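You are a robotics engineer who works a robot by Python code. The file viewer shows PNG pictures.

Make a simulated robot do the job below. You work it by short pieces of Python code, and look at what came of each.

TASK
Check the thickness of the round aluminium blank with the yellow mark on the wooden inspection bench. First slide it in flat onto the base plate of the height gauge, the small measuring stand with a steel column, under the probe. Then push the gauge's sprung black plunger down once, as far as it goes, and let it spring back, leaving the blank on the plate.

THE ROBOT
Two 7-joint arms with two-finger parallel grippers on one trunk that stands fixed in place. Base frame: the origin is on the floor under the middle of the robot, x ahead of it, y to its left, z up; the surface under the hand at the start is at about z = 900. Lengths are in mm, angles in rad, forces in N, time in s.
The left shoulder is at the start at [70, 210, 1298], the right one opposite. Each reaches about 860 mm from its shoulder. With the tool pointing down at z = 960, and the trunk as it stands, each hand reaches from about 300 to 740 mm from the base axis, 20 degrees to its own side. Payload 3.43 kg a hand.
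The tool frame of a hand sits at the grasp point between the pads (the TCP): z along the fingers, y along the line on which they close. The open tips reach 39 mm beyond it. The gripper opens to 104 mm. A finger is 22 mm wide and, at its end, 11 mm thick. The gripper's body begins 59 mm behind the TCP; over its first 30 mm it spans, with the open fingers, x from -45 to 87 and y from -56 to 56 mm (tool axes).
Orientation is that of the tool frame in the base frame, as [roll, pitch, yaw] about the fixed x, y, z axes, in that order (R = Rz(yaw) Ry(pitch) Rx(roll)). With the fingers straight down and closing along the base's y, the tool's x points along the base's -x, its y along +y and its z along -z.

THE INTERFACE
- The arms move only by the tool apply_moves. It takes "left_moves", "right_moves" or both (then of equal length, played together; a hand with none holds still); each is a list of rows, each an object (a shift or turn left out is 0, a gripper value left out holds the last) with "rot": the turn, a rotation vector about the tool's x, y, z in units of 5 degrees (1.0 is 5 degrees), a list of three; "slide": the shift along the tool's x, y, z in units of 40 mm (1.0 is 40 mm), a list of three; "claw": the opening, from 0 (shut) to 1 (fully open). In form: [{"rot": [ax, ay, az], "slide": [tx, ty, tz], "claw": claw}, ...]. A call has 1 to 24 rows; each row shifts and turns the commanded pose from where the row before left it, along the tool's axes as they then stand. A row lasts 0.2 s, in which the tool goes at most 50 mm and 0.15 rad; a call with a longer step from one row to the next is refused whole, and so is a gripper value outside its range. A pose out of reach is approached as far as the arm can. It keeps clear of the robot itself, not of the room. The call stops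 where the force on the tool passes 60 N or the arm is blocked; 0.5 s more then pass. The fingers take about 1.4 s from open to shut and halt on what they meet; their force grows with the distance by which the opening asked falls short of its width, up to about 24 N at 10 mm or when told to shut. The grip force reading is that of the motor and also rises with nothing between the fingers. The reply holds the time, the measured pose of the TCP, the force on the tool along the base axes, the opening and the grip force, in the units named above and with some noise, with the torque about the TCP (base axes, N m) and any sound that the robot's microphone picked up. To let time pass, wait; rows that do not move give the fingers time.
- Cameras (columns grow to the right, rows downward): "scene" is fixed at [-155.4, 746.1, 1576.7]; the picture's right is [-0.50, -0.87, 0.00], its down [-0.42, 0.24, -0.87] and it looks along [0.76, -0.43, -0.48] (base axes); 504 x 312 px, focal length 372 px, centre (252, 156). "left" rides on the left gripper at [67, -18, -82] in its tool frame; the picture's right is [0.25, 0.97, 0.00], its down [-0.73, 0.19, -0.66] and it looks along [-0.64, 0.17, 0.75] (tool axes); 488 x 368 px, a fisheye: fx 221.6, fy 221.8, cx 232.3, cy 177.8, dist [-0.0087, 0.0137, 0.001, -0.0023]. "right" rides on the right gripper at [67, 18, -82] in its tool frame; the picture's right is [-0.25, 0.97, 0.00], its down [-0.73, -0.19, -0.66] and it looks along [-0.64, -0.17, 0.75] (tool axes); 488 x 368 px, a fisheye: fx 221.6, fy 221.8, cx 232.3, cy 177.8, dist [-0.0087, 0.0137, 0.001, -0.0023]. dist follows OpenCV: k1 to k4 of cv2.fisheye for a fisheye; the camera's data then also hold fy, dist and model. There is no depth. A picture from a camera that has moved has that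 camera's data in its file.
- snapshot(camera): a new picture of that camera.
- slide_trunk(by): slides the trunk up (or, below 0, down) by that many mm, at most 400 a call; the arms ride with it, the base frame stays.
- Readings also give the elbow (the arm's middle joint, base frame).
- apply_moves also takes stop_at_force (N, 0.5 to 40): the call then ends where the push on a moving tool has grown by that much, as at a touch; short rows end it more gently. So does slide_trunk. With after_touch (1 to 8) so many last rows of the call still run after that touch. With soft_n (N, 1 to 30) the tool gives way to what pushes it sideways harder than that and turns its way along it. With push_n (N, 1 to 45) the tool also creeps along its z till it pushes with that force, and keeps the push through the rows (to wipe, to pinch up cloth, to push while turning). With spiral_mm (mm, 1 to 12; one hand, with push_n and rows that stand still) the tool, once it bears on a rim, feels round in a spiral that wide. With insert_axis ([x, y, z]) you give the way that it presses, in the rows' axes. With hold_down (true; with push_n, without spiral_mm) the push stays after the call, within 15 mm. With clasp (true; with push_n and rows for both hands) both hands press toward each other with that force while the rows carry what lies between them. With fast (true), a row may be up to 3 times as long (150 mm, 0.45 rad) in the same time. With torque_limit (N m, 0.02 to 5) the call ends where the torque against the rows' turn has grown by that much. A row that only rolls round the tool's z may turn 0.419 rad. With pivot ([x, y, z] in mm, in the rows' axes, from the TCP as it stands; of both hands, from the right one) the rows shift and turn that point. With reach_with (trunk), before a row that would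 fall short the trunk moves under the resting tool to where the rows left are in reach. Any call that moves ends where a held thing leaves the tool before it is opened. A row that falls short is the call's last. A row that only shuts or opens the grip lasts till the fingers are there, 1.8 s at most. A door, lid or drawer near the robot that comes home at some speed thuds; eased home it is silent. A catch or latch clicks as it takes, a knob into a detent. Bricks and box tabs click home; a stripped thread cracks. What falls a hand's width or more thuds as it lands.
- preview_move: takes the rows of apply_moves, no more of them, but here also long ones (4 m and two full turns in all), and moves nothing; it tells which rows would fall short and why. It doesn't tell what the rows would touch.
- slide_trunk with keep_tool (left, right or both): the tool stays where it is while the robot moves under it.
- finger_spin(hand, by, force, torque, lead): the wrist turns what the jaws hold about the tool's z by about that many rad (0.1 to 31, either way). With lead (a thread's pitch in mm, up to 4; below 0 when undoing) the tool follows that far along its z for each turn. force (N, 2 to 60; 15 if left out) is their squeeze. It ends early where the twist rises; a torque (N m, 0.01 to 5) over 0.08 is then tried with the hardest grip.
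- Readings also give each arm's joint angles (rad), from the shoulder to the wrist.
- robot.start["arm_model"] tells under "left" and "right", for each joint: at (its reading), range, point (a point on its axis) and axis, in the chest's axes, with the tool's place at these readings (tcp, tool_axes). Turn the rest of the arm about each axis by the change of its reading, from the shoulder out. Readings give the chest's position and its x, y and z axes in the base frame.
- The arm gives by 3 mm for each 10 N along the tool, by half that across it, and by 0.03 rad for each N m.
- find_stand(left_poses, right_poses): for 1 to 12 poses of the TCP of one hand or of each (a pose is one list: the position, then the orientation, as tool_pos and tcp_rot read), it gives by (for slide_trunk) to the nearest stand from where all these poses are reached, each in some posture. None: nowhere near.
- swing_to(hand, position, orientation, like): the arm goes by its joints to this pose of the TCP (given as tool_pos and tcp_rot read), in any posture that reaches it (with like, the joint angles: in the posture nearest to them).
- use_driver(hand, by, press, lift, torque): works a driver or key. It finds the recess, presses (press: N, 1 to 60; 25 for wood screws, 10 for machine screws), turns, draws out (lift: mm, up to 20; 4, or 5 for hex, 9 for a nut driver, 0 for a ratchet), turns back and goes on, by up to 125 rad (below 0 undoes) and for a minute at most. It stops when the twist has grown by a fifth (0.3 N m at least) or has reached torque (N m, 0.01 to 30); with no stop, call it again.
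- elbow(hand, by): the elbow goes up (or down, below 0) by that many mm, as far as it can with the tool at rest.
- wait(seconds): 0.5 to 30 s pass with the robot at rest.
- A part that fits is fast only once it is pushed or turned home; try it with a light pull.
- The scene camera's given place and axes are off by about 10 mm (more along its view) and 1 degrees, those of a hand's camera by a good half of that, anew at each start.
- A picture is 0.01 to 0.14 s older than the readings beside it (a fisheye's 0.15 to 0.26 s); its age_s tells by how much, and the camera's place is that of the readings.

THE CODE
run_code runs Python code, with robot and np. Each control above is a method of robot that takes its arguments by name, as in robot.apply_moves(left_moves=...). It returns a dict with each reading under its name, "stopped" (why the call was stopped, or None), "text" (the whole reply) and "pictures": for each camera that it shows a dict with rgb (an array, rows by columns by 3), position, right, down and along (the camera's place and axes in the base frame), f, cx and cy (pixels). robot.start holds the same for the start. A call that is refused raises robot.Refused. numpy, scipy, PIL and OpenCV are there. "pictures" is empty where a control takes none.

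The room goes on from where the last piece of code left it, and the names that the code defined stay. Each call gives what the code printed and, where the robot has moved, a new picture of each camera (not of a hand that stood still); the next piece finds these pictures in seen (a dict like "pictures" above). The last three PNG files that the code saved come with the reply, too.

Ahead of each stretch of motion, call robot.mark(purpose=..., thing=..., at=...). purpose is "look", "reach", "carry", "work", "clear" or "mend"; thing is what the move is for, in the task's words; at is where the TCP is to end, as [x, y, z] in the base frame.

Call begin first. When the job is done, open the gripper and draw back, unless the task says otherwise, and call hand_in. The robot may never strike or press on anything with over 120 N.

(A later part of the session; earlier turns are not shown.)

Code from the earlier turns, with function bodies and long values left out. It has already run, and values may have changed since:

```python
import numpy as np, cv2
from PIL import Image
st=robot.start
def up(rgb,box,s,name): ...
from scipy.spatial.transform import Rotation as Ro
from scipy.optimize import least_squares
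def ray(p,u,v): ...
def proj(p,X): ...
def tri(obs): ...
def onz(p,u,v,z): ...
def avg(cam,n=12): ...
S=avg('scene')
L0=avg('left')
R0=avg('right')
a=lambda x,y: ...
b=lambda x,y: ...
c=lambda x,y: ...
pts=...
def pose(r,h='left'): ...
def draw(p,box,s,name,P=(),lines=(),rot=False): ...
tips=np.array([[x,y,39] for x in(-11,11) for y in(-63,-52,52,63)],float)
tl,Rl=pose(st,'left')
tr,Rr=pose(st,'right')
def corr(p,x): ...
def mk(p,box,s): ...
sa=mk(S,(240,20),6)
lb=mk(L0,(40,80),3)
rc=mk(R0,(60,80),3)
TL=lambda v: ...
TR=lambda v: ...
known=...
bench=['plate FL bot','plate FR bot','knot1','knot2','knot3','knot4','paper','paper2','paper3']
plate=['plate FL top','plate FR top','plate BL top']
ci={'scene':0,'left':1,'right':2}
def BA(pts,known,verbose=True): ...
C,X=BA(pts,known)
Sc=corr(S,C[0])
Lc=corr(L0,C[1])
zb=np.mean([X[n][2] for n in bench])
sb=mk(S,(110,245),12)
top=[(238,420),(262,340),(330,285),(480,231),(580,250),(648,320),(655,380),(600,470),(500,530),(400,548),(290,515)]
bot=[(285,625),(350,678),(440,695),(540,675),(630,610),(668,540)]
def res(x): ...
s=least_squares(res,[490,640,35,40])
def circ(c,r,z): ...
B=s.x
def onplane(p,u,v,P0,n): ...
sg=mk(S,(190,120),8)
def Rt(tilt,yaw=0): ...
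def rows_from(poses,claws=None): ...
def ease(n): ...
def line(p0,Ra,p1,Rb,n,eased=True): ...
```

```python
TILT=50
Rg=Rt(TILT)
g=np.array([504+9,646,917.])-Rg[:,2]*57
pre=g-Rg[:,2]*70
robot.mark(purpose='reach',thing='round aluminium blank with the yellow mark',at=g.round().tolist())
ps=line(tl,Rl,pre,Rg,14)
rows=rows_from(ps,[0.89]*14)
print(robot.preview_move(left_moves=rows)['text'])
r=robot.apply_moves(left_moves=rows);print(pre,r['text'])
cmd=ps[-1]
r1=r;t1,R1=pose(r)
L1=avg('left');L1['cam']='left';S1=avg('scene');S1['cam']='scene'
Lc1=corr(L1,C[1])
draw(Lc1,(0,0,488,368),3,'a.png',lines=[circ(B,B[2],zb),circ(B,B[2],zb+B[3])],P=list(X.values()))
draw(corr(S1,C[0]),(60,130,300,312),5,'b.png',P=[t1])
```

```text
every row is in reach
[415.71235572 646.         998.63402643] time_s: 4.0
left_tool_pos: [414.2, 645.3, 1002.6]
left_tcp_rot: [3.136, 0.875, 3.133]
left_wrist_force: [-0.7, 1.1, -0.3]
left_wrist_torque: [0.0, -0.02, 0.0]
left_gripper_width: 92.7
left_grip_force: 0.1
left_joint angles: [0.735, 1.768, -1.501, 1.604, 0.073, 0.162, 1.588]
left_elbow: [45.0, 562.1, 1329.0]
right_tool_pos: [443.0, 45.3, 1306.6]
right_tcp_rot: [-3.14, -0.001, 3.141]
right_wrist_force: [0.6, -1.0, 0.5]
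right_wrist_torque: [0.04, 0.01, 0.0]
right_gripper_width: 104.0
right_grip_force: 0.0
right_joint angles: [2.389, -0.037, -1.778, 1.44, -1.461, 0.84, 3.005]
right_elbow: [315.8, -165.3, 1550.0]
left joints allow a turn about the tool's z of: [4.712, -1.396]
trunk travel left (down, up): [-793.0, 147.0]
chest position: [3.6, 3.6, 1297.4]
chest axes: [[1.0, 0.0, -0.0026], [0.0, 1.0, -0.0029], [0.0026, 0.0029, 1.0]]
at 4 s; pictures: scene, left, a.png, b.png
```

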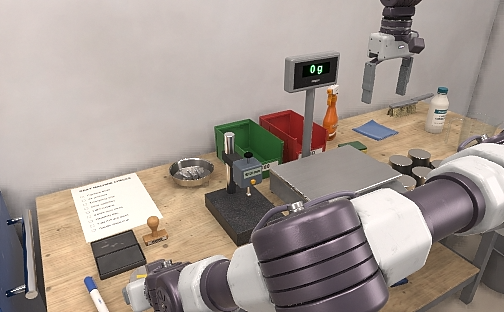

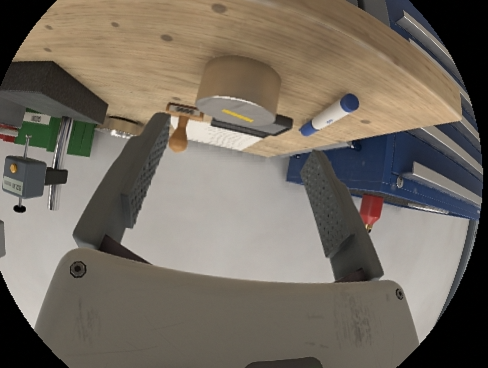

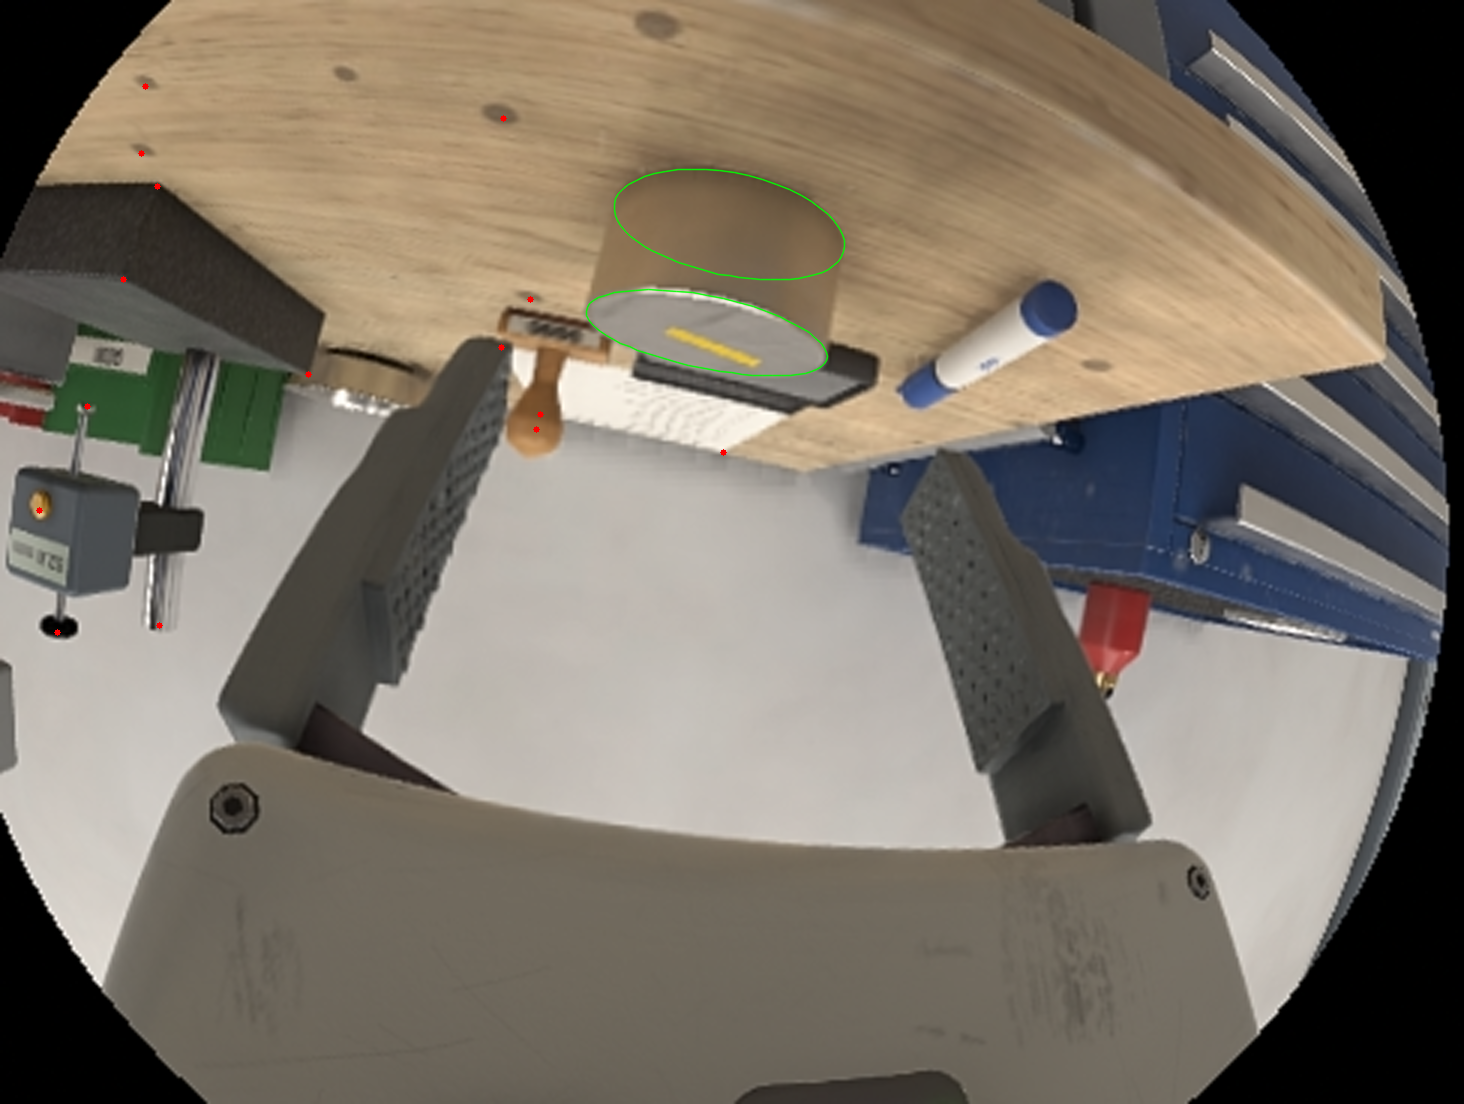

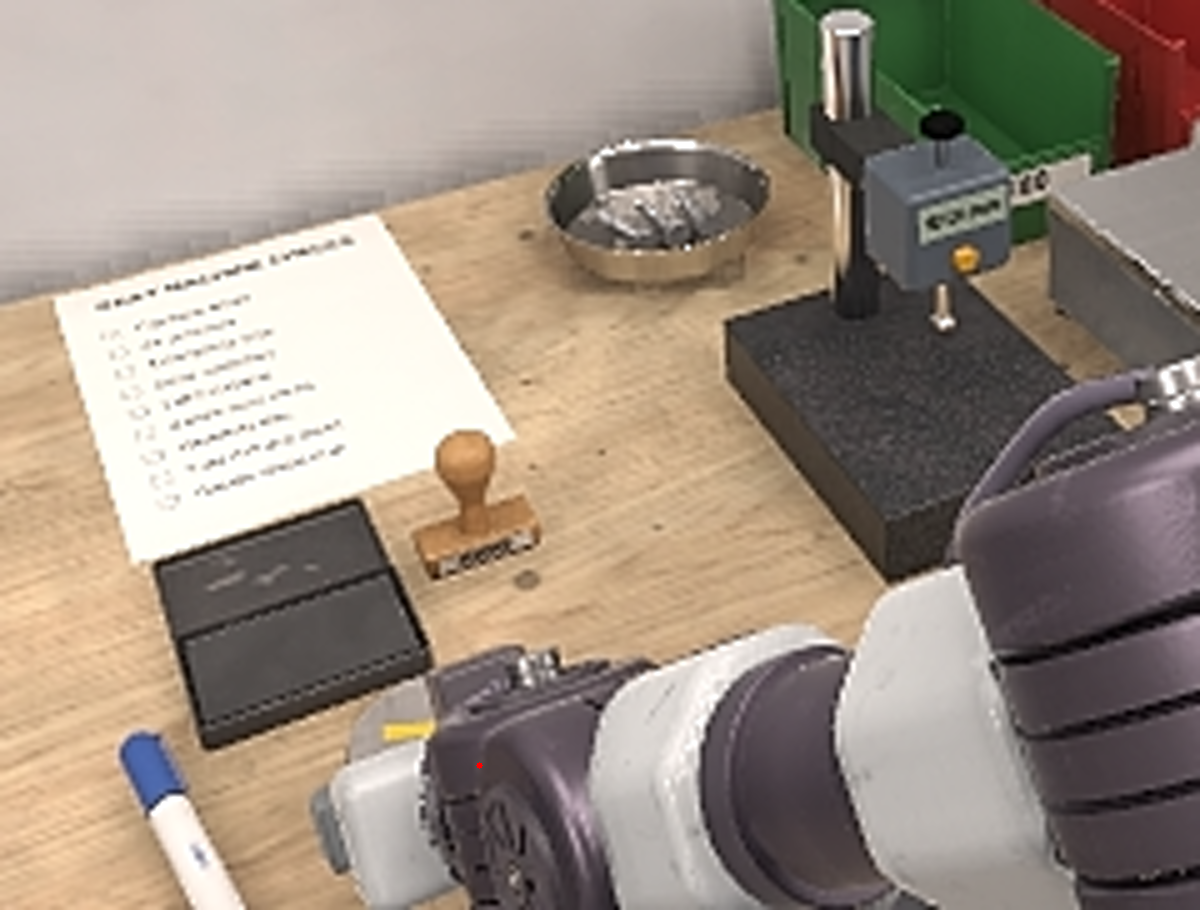

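```python
print(robot.snapshot(camera='left')['text'])
l1=mk(L1,(0,0),3)
for n,q in {'plate FL top':(121,275),'plate FL bot':(156,183),'plate BL top':(309,373),'plunger':(59,627),'yellow btn':(38,505),'probe':(85,407),'stamp knob':(534,430),'knot1':(528,297),'knot2':(141,150),'knot3':(145,82),'knot4':(499,114),'paper3':(722,451)}.items():
    pts[n].append(l1(*q))
C,X=BA(pts,known)
Sc=corr(S,C[0]);Lc=corr(L0,C[1]);Lc1=corr(L1,C[1])
zb=np.mean([X[n][2] for n in bench])
up(L0['rgb'],(55,95,185,275),6,'a.png')
up(L1['rgb'],(55,95,185,275),6,'b.png')
up(L1['rgb'],(180,40,300,140),9,'c.png')
```

```text
taken
[[-0.9736 -2.1691 21.8149  0.0104 -0.0023  0.0055]
 [-4.0037 -3.936  -5.16    0.0083 -0.0025 -0.0052]
 [ 2.6285 -5.9417  5.794   0.0001  0.0009  0.002 ]] 19.918485765413067
plate FL top [526.9 404.4 941.1] [1.3 1.3 1.1] [0.6, 0.1, 0.2, 0.3]
plate FL bot [527.1 404.8 898.8] [1.3 1.3 1.1] [0.2, 0.1, 0.1, 0.1]
plate FR top [527.  258.2 941.1] [1.4 1.4 1.2] [0.3, 0.2]
plate FR bot [528.2 257.4 898.8] [1.3 1.4 1.2] [0.2, 0.2, 0.3]
plate BL top [735.4 405.7 941.2] [2.  1.5 1.2] [0.4, 0.2, 0.2]
plunger [ 599.1  330.9 1117.4] [1.1 1.3 1.1] [0.7, 0.0, 0.3, 0.3]
yellow btn [ 574.7  330.9 1049.7] [1.1 1.3 1.2] [0.2, 0.1, 0.2, 0.3]
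probe [598.6 331.6 995.2] [1.3 1.4 1.3] [0.4, 0.5, 0.6, 0.3]
col top [ 707.1  330.  1132. ] [4.1 1.7 2.4] [0.0, 0.0]
stamp knob [660.6 582.  959.8] [1.8 1.3 1.2] [0.2, 0.4, 0.2, 0.3]
knot1 [625.1 567.5 898.7] [1.8 1.3 1.1] [0.2, 0.2, 0.1, 0.2]
knot2 [496.8 418.3 898.4] [1.3 1.3 1.1] [0.1, 0.1, 0.3, 0.1]
knot3 [450.2 455.1 898.4] [1.3 1.4 1.1] [0.1, 0.1, 0.1]
knot4 [462.  573.4 898.7] [1.5 1.3 1.1] [0.0, 0.3, 0.2, 0.1]
paper [746.5 536.1 898.6] [2.5 1.7 1.2] [0.5, 0.3]
paper2 [1041.9  539.6  898.6] [4.3 2.1 1.2] [0.4, 0.4]
paper3 [1042.8  750.2  898.6] [3.9 2.1 1.2] [0.0, 1.1, 0.3, 0.3]
[[-0.2, -0.3], [0.2, -0.6], [0.1, -0.4], [-0.2, -0.1], [-0.3, -0.2], [0.3, -0.4], [-0.4, -0.6], [1.3, -2.0], [-1.4, -2.9], [-1.8, -2.0], [0.3, -4.3], [-0.9, -4.1], [0.8, -1.5]]
at 4 s; pictures: a.png, b.png, c.png
```

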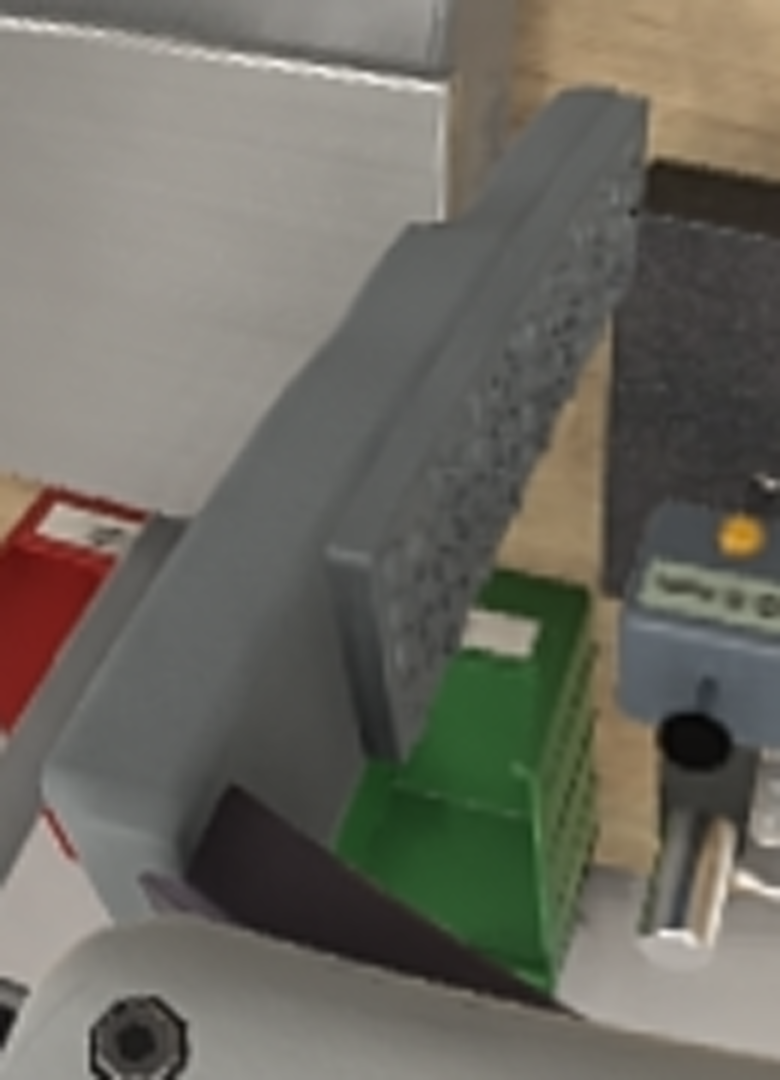

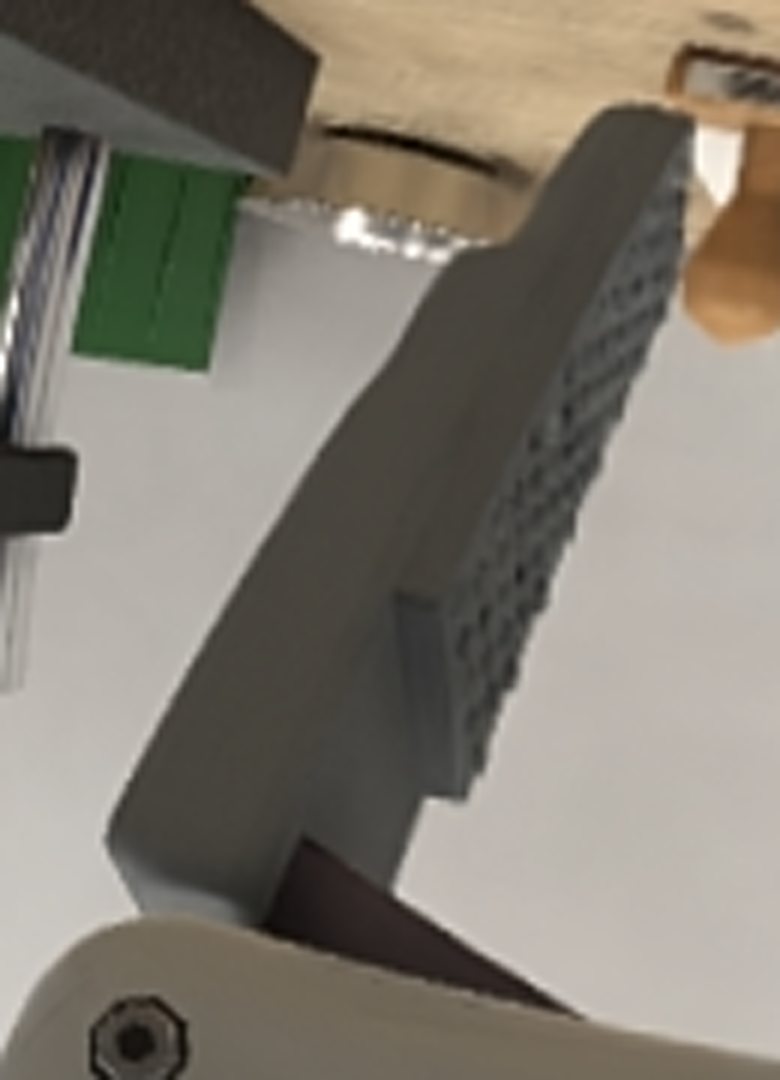

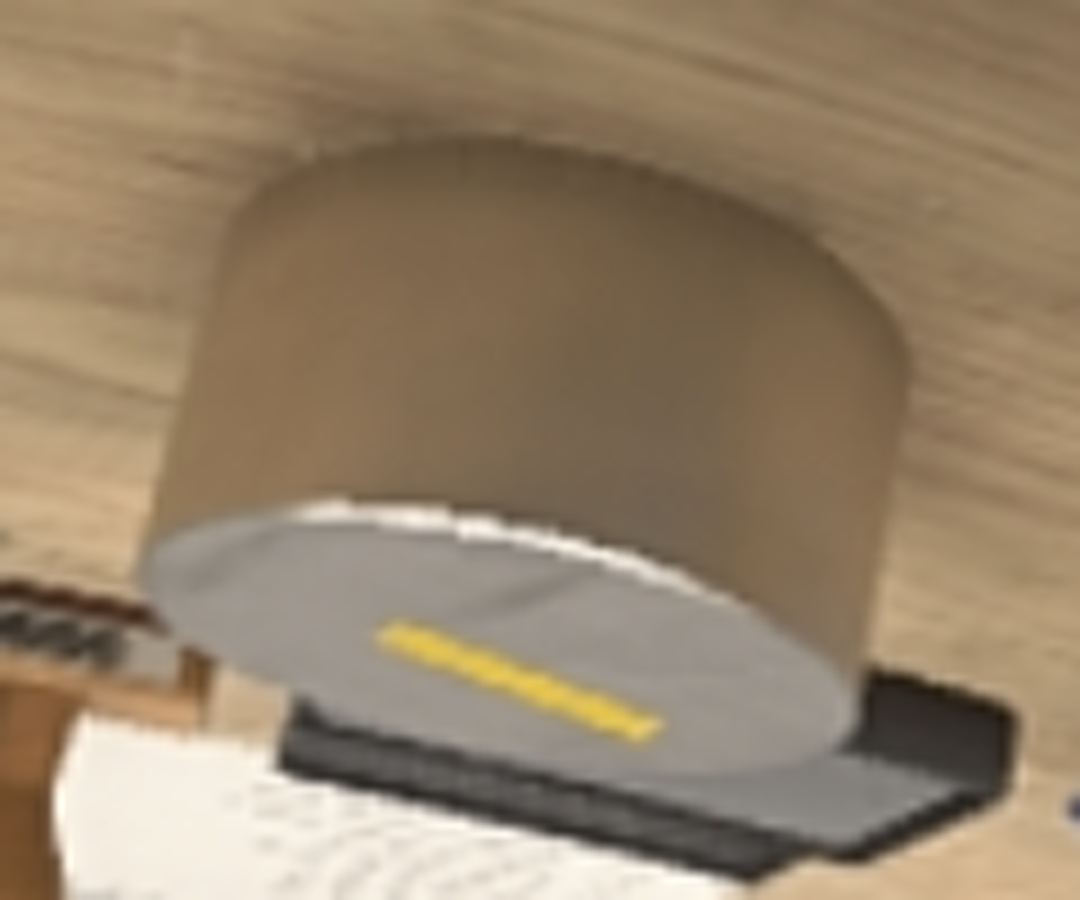

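```python
f0=mk(L0,(55,95),6);f1=mk(L1,(55,95),6)
def tool_pt(pc,t,R,q,ax,val):
    P0=t+R[:,ax]*val
    return (R.T@(onplane(pc,q[1],q[2],P0,R[:,ax])-t)).round(1)
for n,q0,q1 in [('tip',(647,98),(694,118)),('padbase',(328,551),(398,593)),('heel',(45,778),(107,835)),('step',(408,226),(457,252))]:
    print(n,tool_pt(Lc,tl,Rl,f0(*q0),0,10),tool_pt(Lc1,t1,R1,f1(*q1),0,10))
for n,q,y in [('tip-y near',f1(694,118),-46.35),('tip-y far',f1(686,250),-46.35),('padbase-y near',f1(440,600),-46.35),('padbase-y far',f1(468,798),-46.35),('tip+y near',l1(938,451),46.35),('tip+y far',l1(901,520),46.35),('padbase+y near',l1(1047,708),46.35),('padbase+y far',l1(978,772),46.35)]:
    print(n,tool_pt(Lc1,t1,R1,q,1,y))
bb=mk(L1,(180,40),9)
top1=[(143,572),(220,522),(330,500),(500,514),(680,572),(800,650),(858,715),(800,765),(700,777),(500,750),(300,686),(190,637)]
bot1=[(232,215),(300,170),(400,143),(500,138),(650,168),(800,235),(890,315)]
def res(x):
    r=[]
    for pc,m,L_,z in((Sc,sb,top,zb+x[3]),(Sc,sb,bot,zb),(Lc1,bb,top1,zb+x[3]),(Lc1,bb,bot1,zb)):
        t=np.linspace(0,2*np.pi,3000); P=proj(pc,np.c_[x[0]+x[2]*np.cos(t),x[1]+x[2]*np.sin(t),z+0*t])
        for q in L_:
            _,u,v=m(*q); r.append(np.min(np.linalg.norm(P-[u,v],axis=1))*np.sign(np.linalg.norm(onz(pc,u,v,z)[:2]-x[:2])-x[2]))
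    return r
s=least_squares(res,B,diff_step=1e-4);B=s.x;print('blank',B,np.round(s.fun,1),zb)
print(L1['position'],seen['left']['position'],r1['pictures']['left']['position'])
```

```text
tip [ 10.  -52.7  38.9] [ 10.  -46.3  42.3]
padbase [ 10.  -55.7 -29.9] [ 10.  -49.2 -28.4]
heel [ 10.  -65.5 -51.2] [ 10.  -59.6 -50.4]
step [ 10.  -65.6   7.4] [ 10.  -59.6   9.7]
tip-y near [  9.8 -46.3  42.6]
tip-y far [ -9.3 -46.3  47.3]
padbase-y near [ 10.1 -46.4 -28.3]
padbase-y far [-12.  -46.4 -27.8]
tip+y near [13.3 46.3 33.7]
tip+y far [-6.3 46.3 33.3]
padbase+y near [ 12.8  46.4 -32.7]
padbase+y far [ -6.5  46.3 -32.2]
blank [504.39484678 645.22715903  37.89145209  39.25305731] [-0.4  0.3 -0.2  0.2 -0.1 -0.   0.5  0.7  0.6  0.4 -0.3 -0.4 -0.4  0.1  0.5  0.3 -0.2 -0.6 -0.5  0.9  1.2  0.3 -1.3  0.2  1.   1.2  0.5 -0.6 -0.2
  0.4 -0.4 -0.1  0.2 -0.3 -0.5 -0.4] 898.6228447192466
Traceback (most recent call last):
  File "code8", line 21, in <module>
    print(L1['position'],seen['left']['position'],r1['pictures']['left']['position'])
                                                  ~~~~~~~~~~~~~~^^^^^^^^
KeyError: 'left'
at 4 s; pictures: none, as the robot has not moved
```

```python
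camoff=Rl.T@(L0['position']-tl)
print(camoff,L1['position']-R1@camoff)
Rg=Rt(52)
g=np.array([B[0]+10,B[1],zb+15])-Rg[:,2]*41
robot.mark(purpose='reach',thing='round aluminium blank with the yellow mark',at=g.round().tolist())
ps=line(*cmd,g,Rg,7)
r=robot.apply_moves(left_moves=rows_from(ps));cmd=ps[-1]
def show(r): print({k:r[k] for k in r if k.startswith('left') or k in('stopped','time_s','chest position') or 'sound' in k or 'mean' in k})
print(g);show(r)
t2,R2=pose(r)
L2=avg('left',6);L2['cam']='left'
print(L2['position']-R2@camoff)
draw(corr(L2,C[1]),(0,0,488,368),3,'a.png',lines=[circ(B,B[2],zb),circ(B,B[2],zb+B[3])]+[[[B[0],B[1]+s*B[2],z] for z in np.linspace(zb,zb+B[3],5)] for s in(-1,1)],P=list(X.values()))
```

```text
[ 65.87287673 -18.30487488 -82.63937117] [ 414.73140908  646.85891668 1000.15516996]
[482.08640588 645.22715903 938.86496521]
{'stopped': None, 'time_s': 6.2, 'left_tool_pos': [480.6, 643.0, 940.5], 'left_tcp_rot': [-3.138, 0.912, 3.14], 'left_wrist_force': [-0.3, 0.3, 0.0], 'left_wrist_torque': [0.03, 0.0, -0.01], 'left_gripper_width': 92.7, 'left_grip_force': 0.1, 'left_joint angles': [0.721, 1.506, -1.485, 1.342, 0.108, 0.166, 1.581], 'left_elbow': [106.0, 563.9, 1257.8], "left joints allow a turn about the tool's z of": [4.538, -1.396], 'chest position': [4.1, 3.7, 1297.4]}
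[482.55062988 644.03946133 938.45873227]
at 6 s; pictures: scene, left, a.png
```

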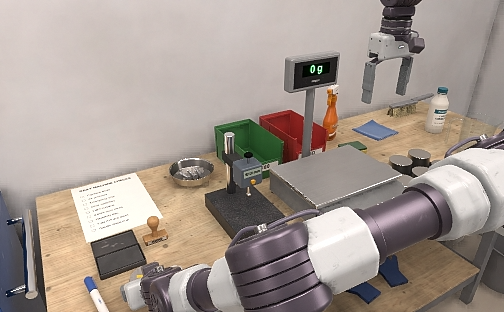

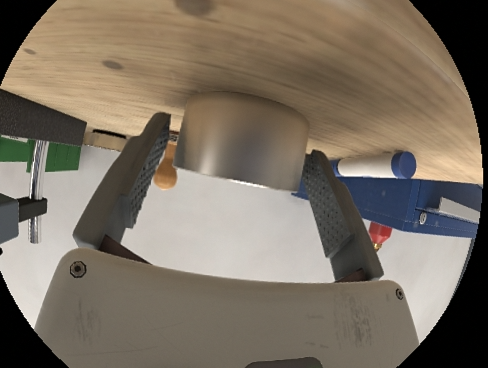

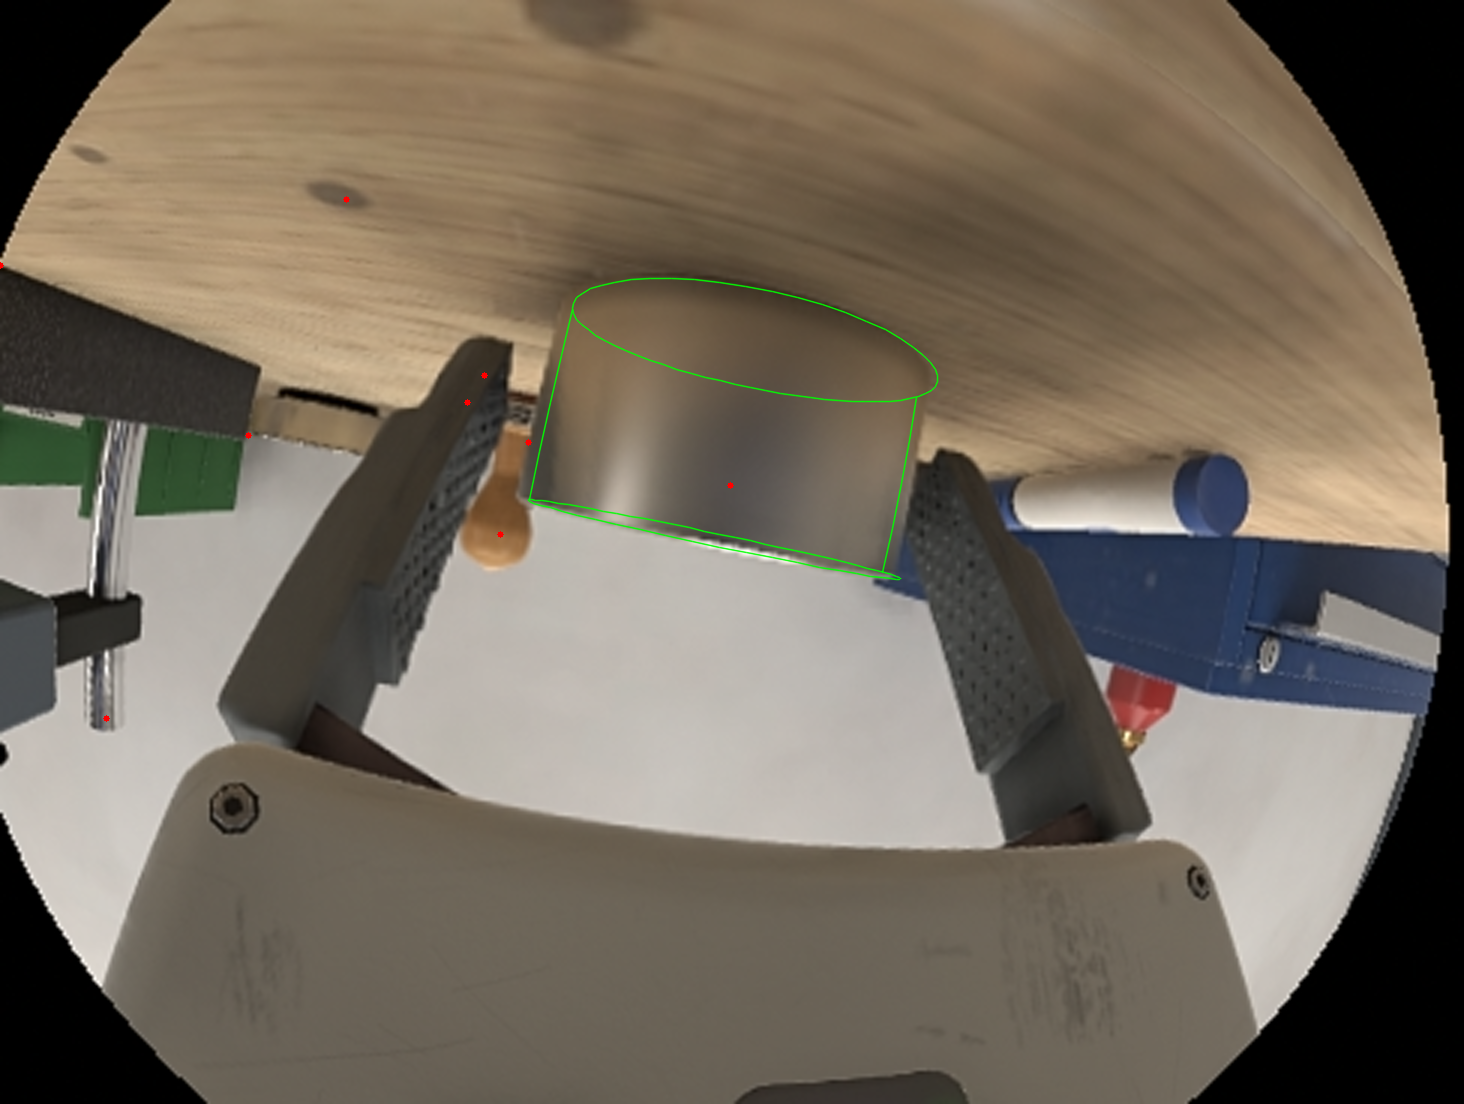

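```python
r=robot.apply_moves(left_moves=[{'claw':0}]);show(r)
r3=r;t3,R3=pose(r)
L3=avg('left',6);L3['cam']='left'
print(L3['position']-R3@camoff)
draw(corr(L3,C[1]),(0,0,488,368),3,'a.png',lines=[circ(B,B[2],zb),circ(B,B[2],zb+B[3])])
```

```text
{'stopped': None, 'time_s': 8.1, 'left_tool_pos': [480.7, 644.2, 941.2], 'left_tcp_rot': [3.139, 0.907, 3.139], 'left_wrist_force': [-0.3, -0.1, 0.7], 'left_mean force': [0.54, 0.24, 0.09], 'left_wrist_torque': [0.03, 0.04, -0.01], 'left_gripper_width': 76.0, 'left_grip_force': 23.7, 'left_joint angles': [0.719, 1.51, -1.484, 1.346, 0.108, 0.164, 1.578], 'left_elbow': [105.6, 563.8, 1263.1], 'right_mean force': [-0.01, 0.02, 0.07], "left joints allow a turn about the tool's z of": [4.538, -1.396], 'chest position': [5.1, 3.5, 1298.2]}
[481.98673593 644.44512092 938.79970517]
at 8 s; pictures: scene, left, a.png
```

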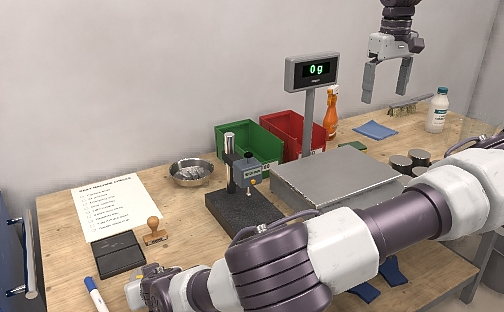

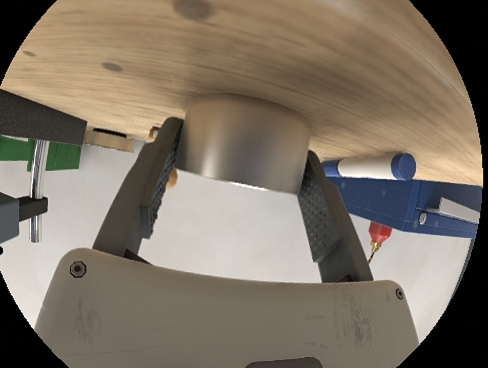

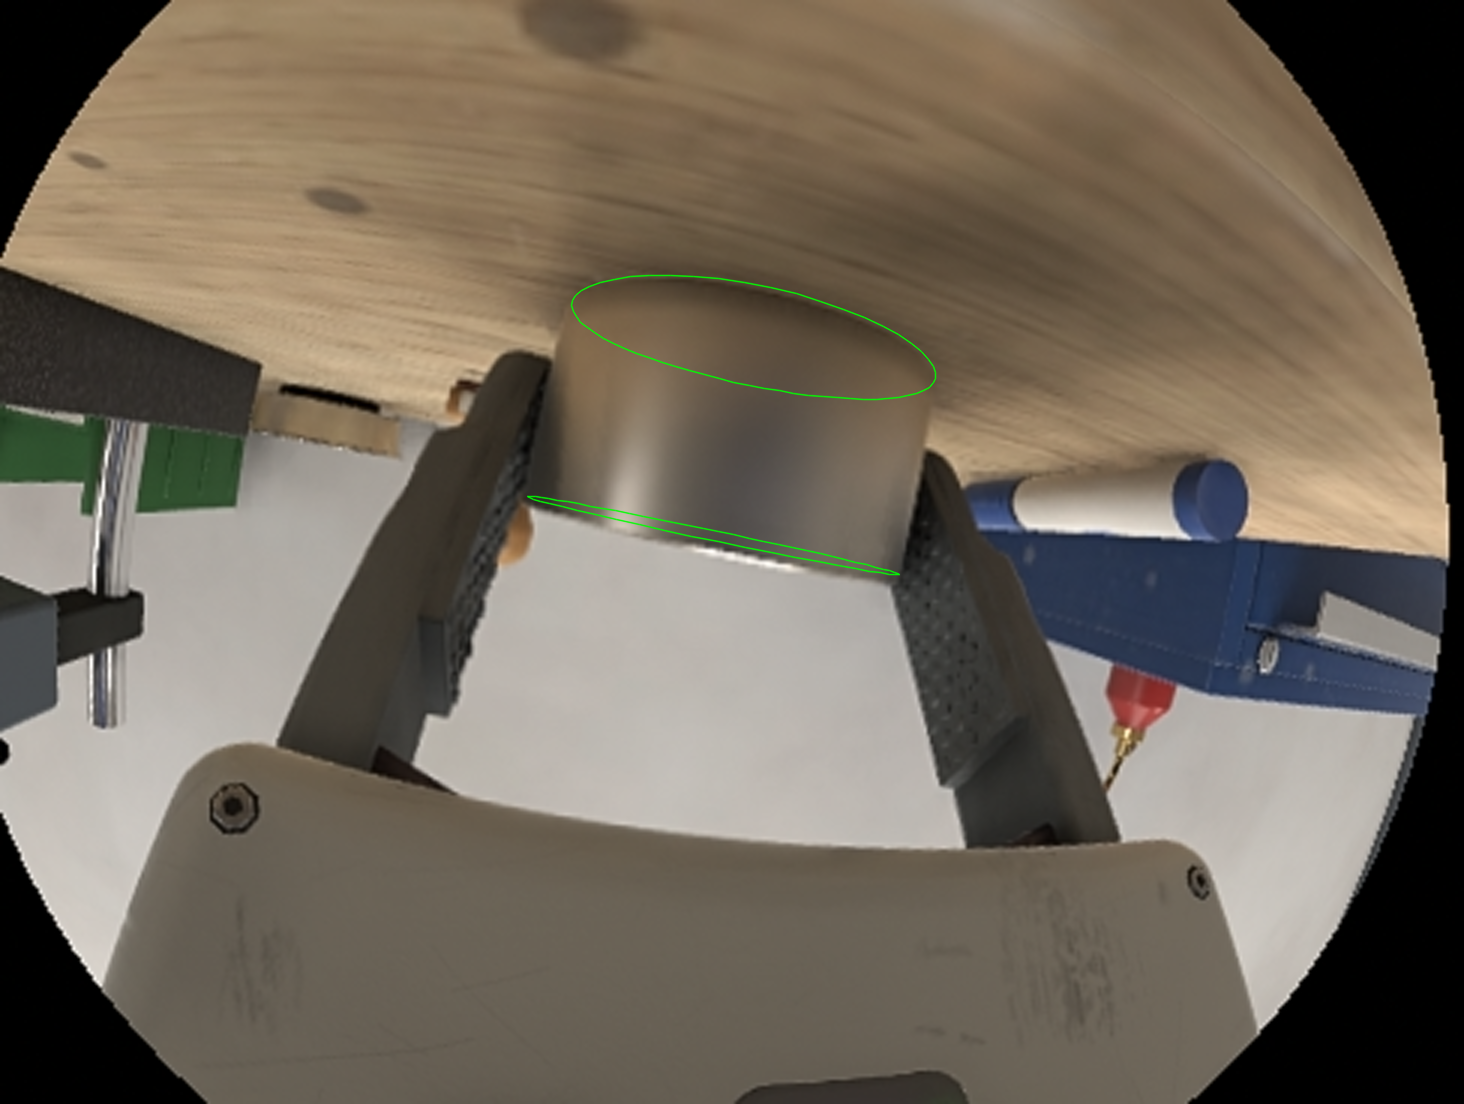

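```python
from math import comb
def bez(P,Ra,Rb,n):
    P=np.array(P,float);m=len(P)-1;t=np.linspace(0,1,400)
    Q=sum(comb(m,i)*((1-t)**(m-i)*t**i)[:,None]*P[i] for i in range(m+1))
    s=np.r_[0,np.cumsum(np.linalg.norm(np.diff(Q,axis=0),axis=1))];s/=s[-1]
    rv=Ro.from_matrix(Ra.T@Rb).as_rotvec()
    return [(np.array([np.interp(e,s,Q[:,k]) for k in range(3)]),Ra@Ro.from_rotvec(rv*e).as_matrix()) for e in ease(n)]
off=g-np.array([B[0],B[1],zb])   # TCP from blank's bottom centre
zp=np.mean([X[n][2] for n in plate]); PX,PY=598.8,331.2
e1=np.array([515,PY,zp+11])+off
robot.mark(purpose='carry',thing='round aluminium blank with the yellow mark',at=(np.array([PX,PY,zp])+off).round().tolist())
ps=bez([g,g+[0,0,95],e1+[-35,70,15],e1],Rg,Rg,16)
print(np.array([p-off for p,_ in ps]).round())
rows=rows_from(ps);print(robot.preview_move(left_moves=rows)['text'])
r=robot.apply_moves(left_moves=rows);cmd=ps[-1];print(e1);show(r)
r4=r;t4,R4=pose(r)
L4=avg('left',8);L4['cam']='left';S4=avg('scene',8);S4['cam']='scene'
print(L4['position']-R4@camoff)
bc=e1-off
draw(corr(L4,C[1]),(0,0,488,368),3,'a.png',lines=[circ(bc,B[2],bc[2]),circ(bc,B[2],bc[2]+B[3])],P=list(X.values()))
draw(corr(S4,C[0]),(170,120,330,300),6,'b.png',lines=[circ(bc,B[2],bc[2]),circ(bc,B[2],bc[2]+B[3])])
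```

```text
[[504. 645. 899.]
 [504. 645. 905.]
 [504. 641. 919.]
 [503. 626. 937.]
 [501. 604. 950.]
 [499. 580. 958.]
 [498. 554. 963.]
 [497. 528. 966.]
 [496. 502. 967.]
 [496. 476. 967.]
 [496. 450. 966.]
 [498. 424. 965.]
 [500. 399. 962.]
 [503. 373. 959.]
 [508. 350. 956.]
 [513. 337. 953.]
 [515. 331. 952.]]
every row is in reach
[492.6915591  331.2        992.40337312]
{'stopped': None, 'time_s': 12.1, 'left_tool_pos': [493.2, 328.4, 993.8], 'left_tcp_rot': [3.141, 0.908, 3.139], 'left_wrist_force': [0.0, -0.4, -5.0], 'left_wrist_torque': [0.0, 0.11, -0.01], 'left_gripper_width': 76.0, 'left_grip_force': 23.9, 'left_joint angles': [0.864, 1.328, -1.393, 2.26, -0.211, -0.923, 1.693], 'left_elbow': [162.2, 544.2, 1229.4], "left joints allow a turn about the tool's z of": [4.712, -1.222], 'chest position': [4.2, 3.5, 1297.6]}
[493.51432095 329.17982864 993.38265495]
at 12 s; pictures: scene, left, a.png, b.png
```

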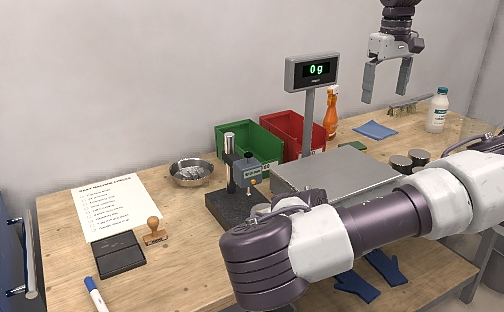

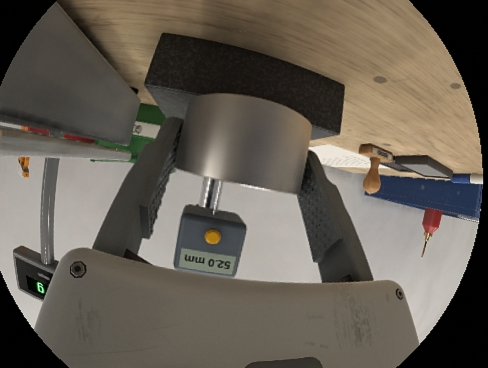

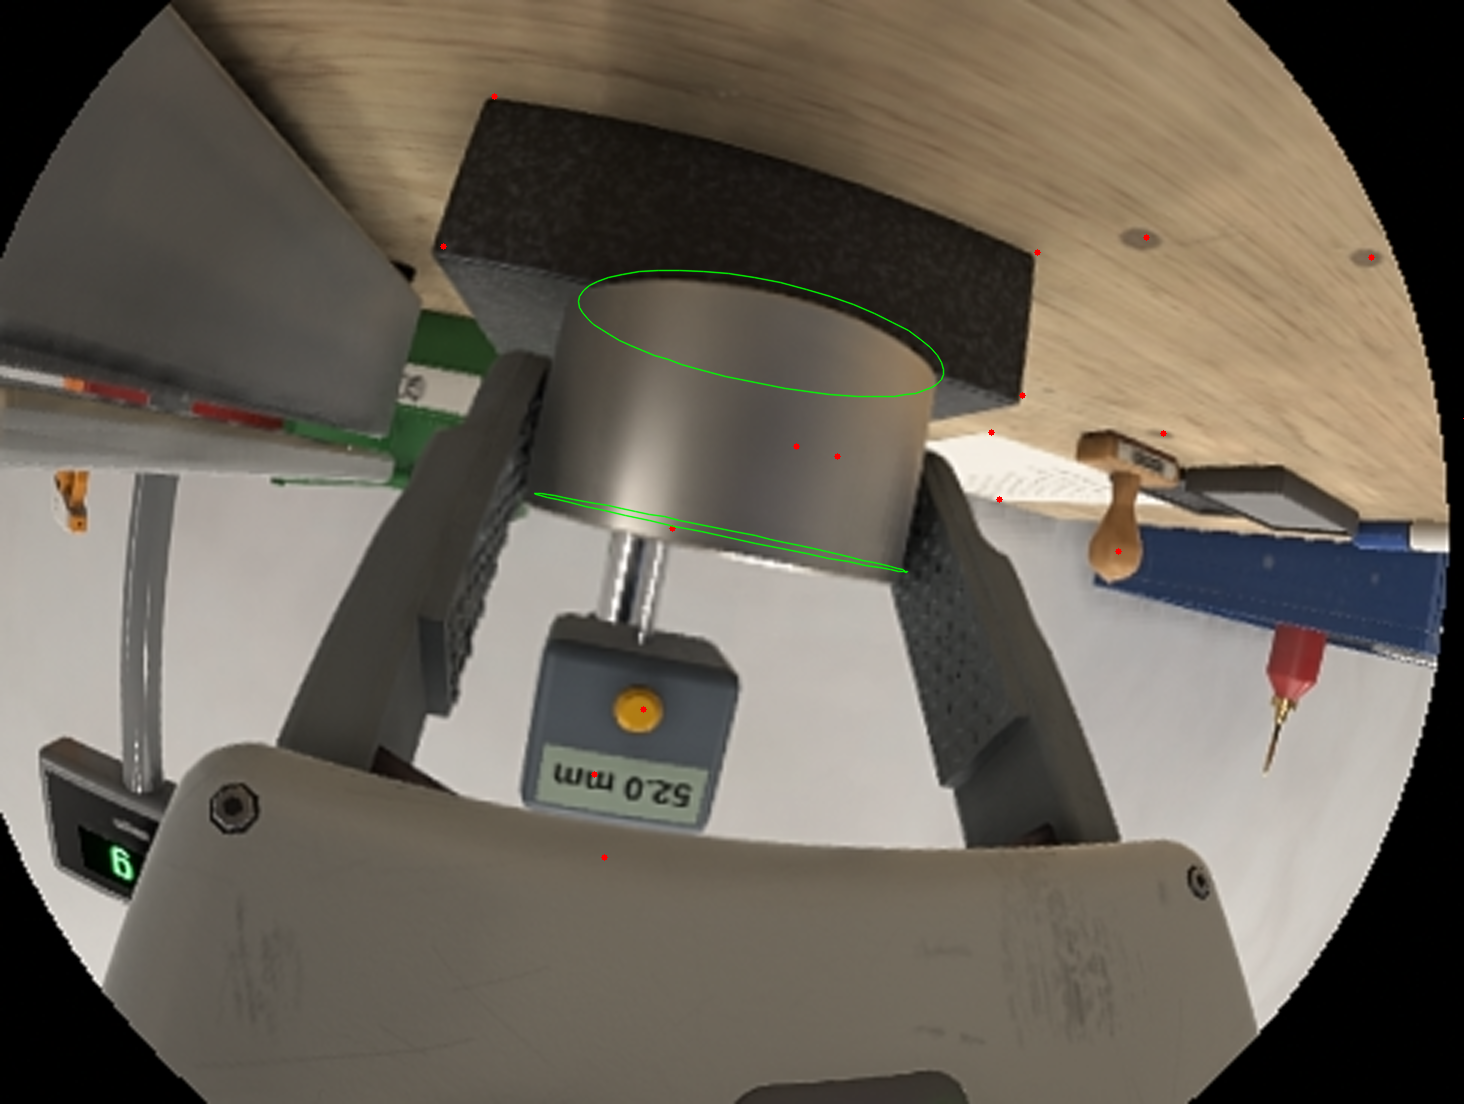

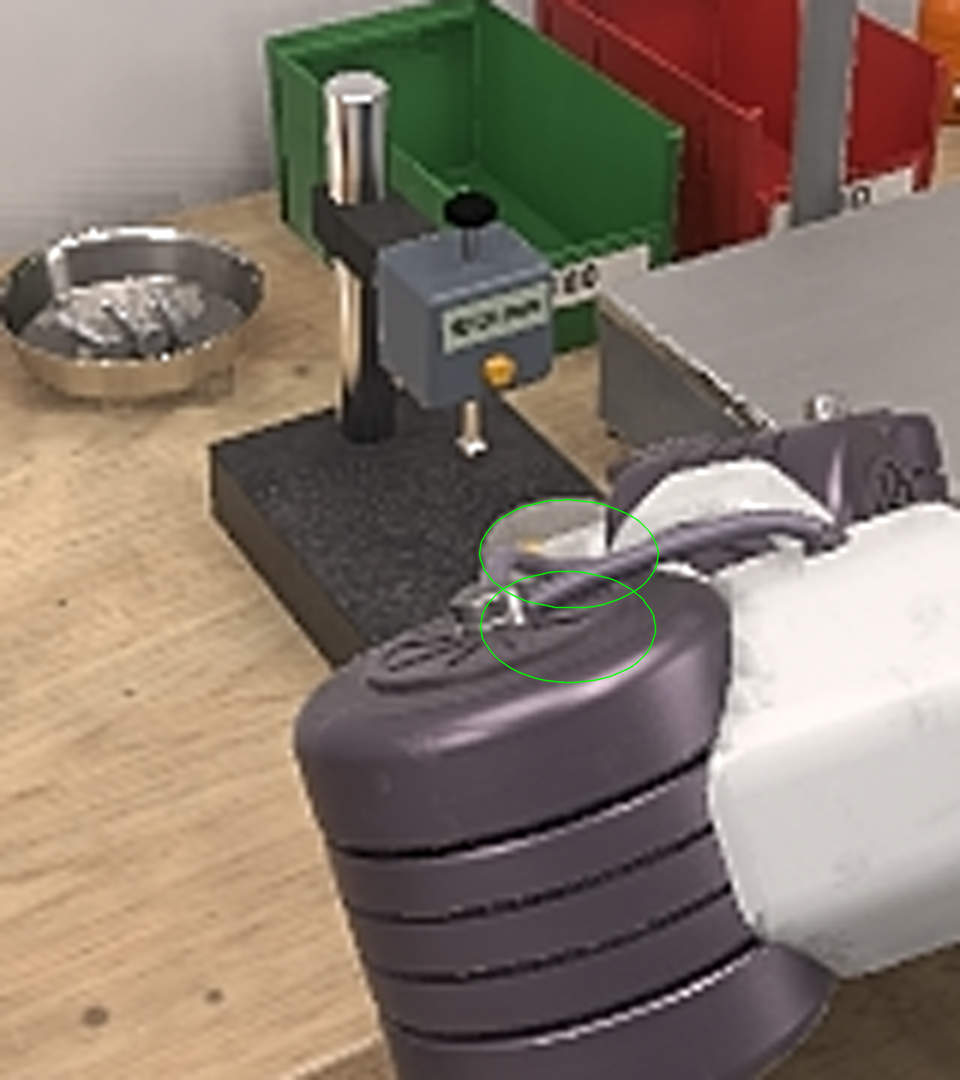

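```python
e2=np.array([543,PY+.5,zp+4])+off
ps=line(*cmd,e2,Rg,6,False)+line(e2,Rg,e2+[4,0,-9],Rg,7,False)[1:]
r=robot.apply_moves(left_moves=rows_from(ps),stop_at_force=2.5);print(ps[-1][0]);show(r)
r5=r;t5,R5=pose(r)
L5=avg('left',8);L5['cam']='left';S5=avg('scene',8);S5['cam']='scene'
print(L5['position']-R5@camoff)
bc=t5-off;bc[2]=zp
draw(corr(L5,C[1]),(0,0,488,368),3,'a.png',lines=[circ(bc,B[2],bc[2]),circ(bc,B[2],bc[2]+B[3])],P=list(X.values()))
draw(corr(S5,C[0]),(170,120,330,300),6,'b.png',lines=[circ(bc,B[2],bc[2]),circ(bc,B[2],bc[2]+B[3])])
```

```text
[524.6915591  331.7        976.40337312]
{'stopped': "stopped in row 10 (left hand): the force on the tool changed by as much as was asked; the commanded pose now lies on the row's line, as far along as the tool got", 'time_s': 14.6, 'left_tool_pos': [520.5, 330.6, 984.2], 'left_tcp_rot': [3.14, 0.911, 3.135], 'left_wrist_force': [-0.1, -0.3, -4.1], 'left_wrist_torque': [0.0, -0.03, -0.03], 'left_gripper_width': 76.0, 'left_grip_force': 23.6, 'left_joint angles': [0.878, 1.267, -1.374, 2.161, -0.239, -0.881, 1.693], 'left_elbow': [178.2, 539.2, 1218.6], "left joints allow a turn about the tool's z of": [4.712, -1.222], 'chest position': [4.2, 3.3, 1297.6]}
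[521.36808164 330.73956574 983.5109263 ]
at 15 s; pictures: scene, left, a.png, b.png
```

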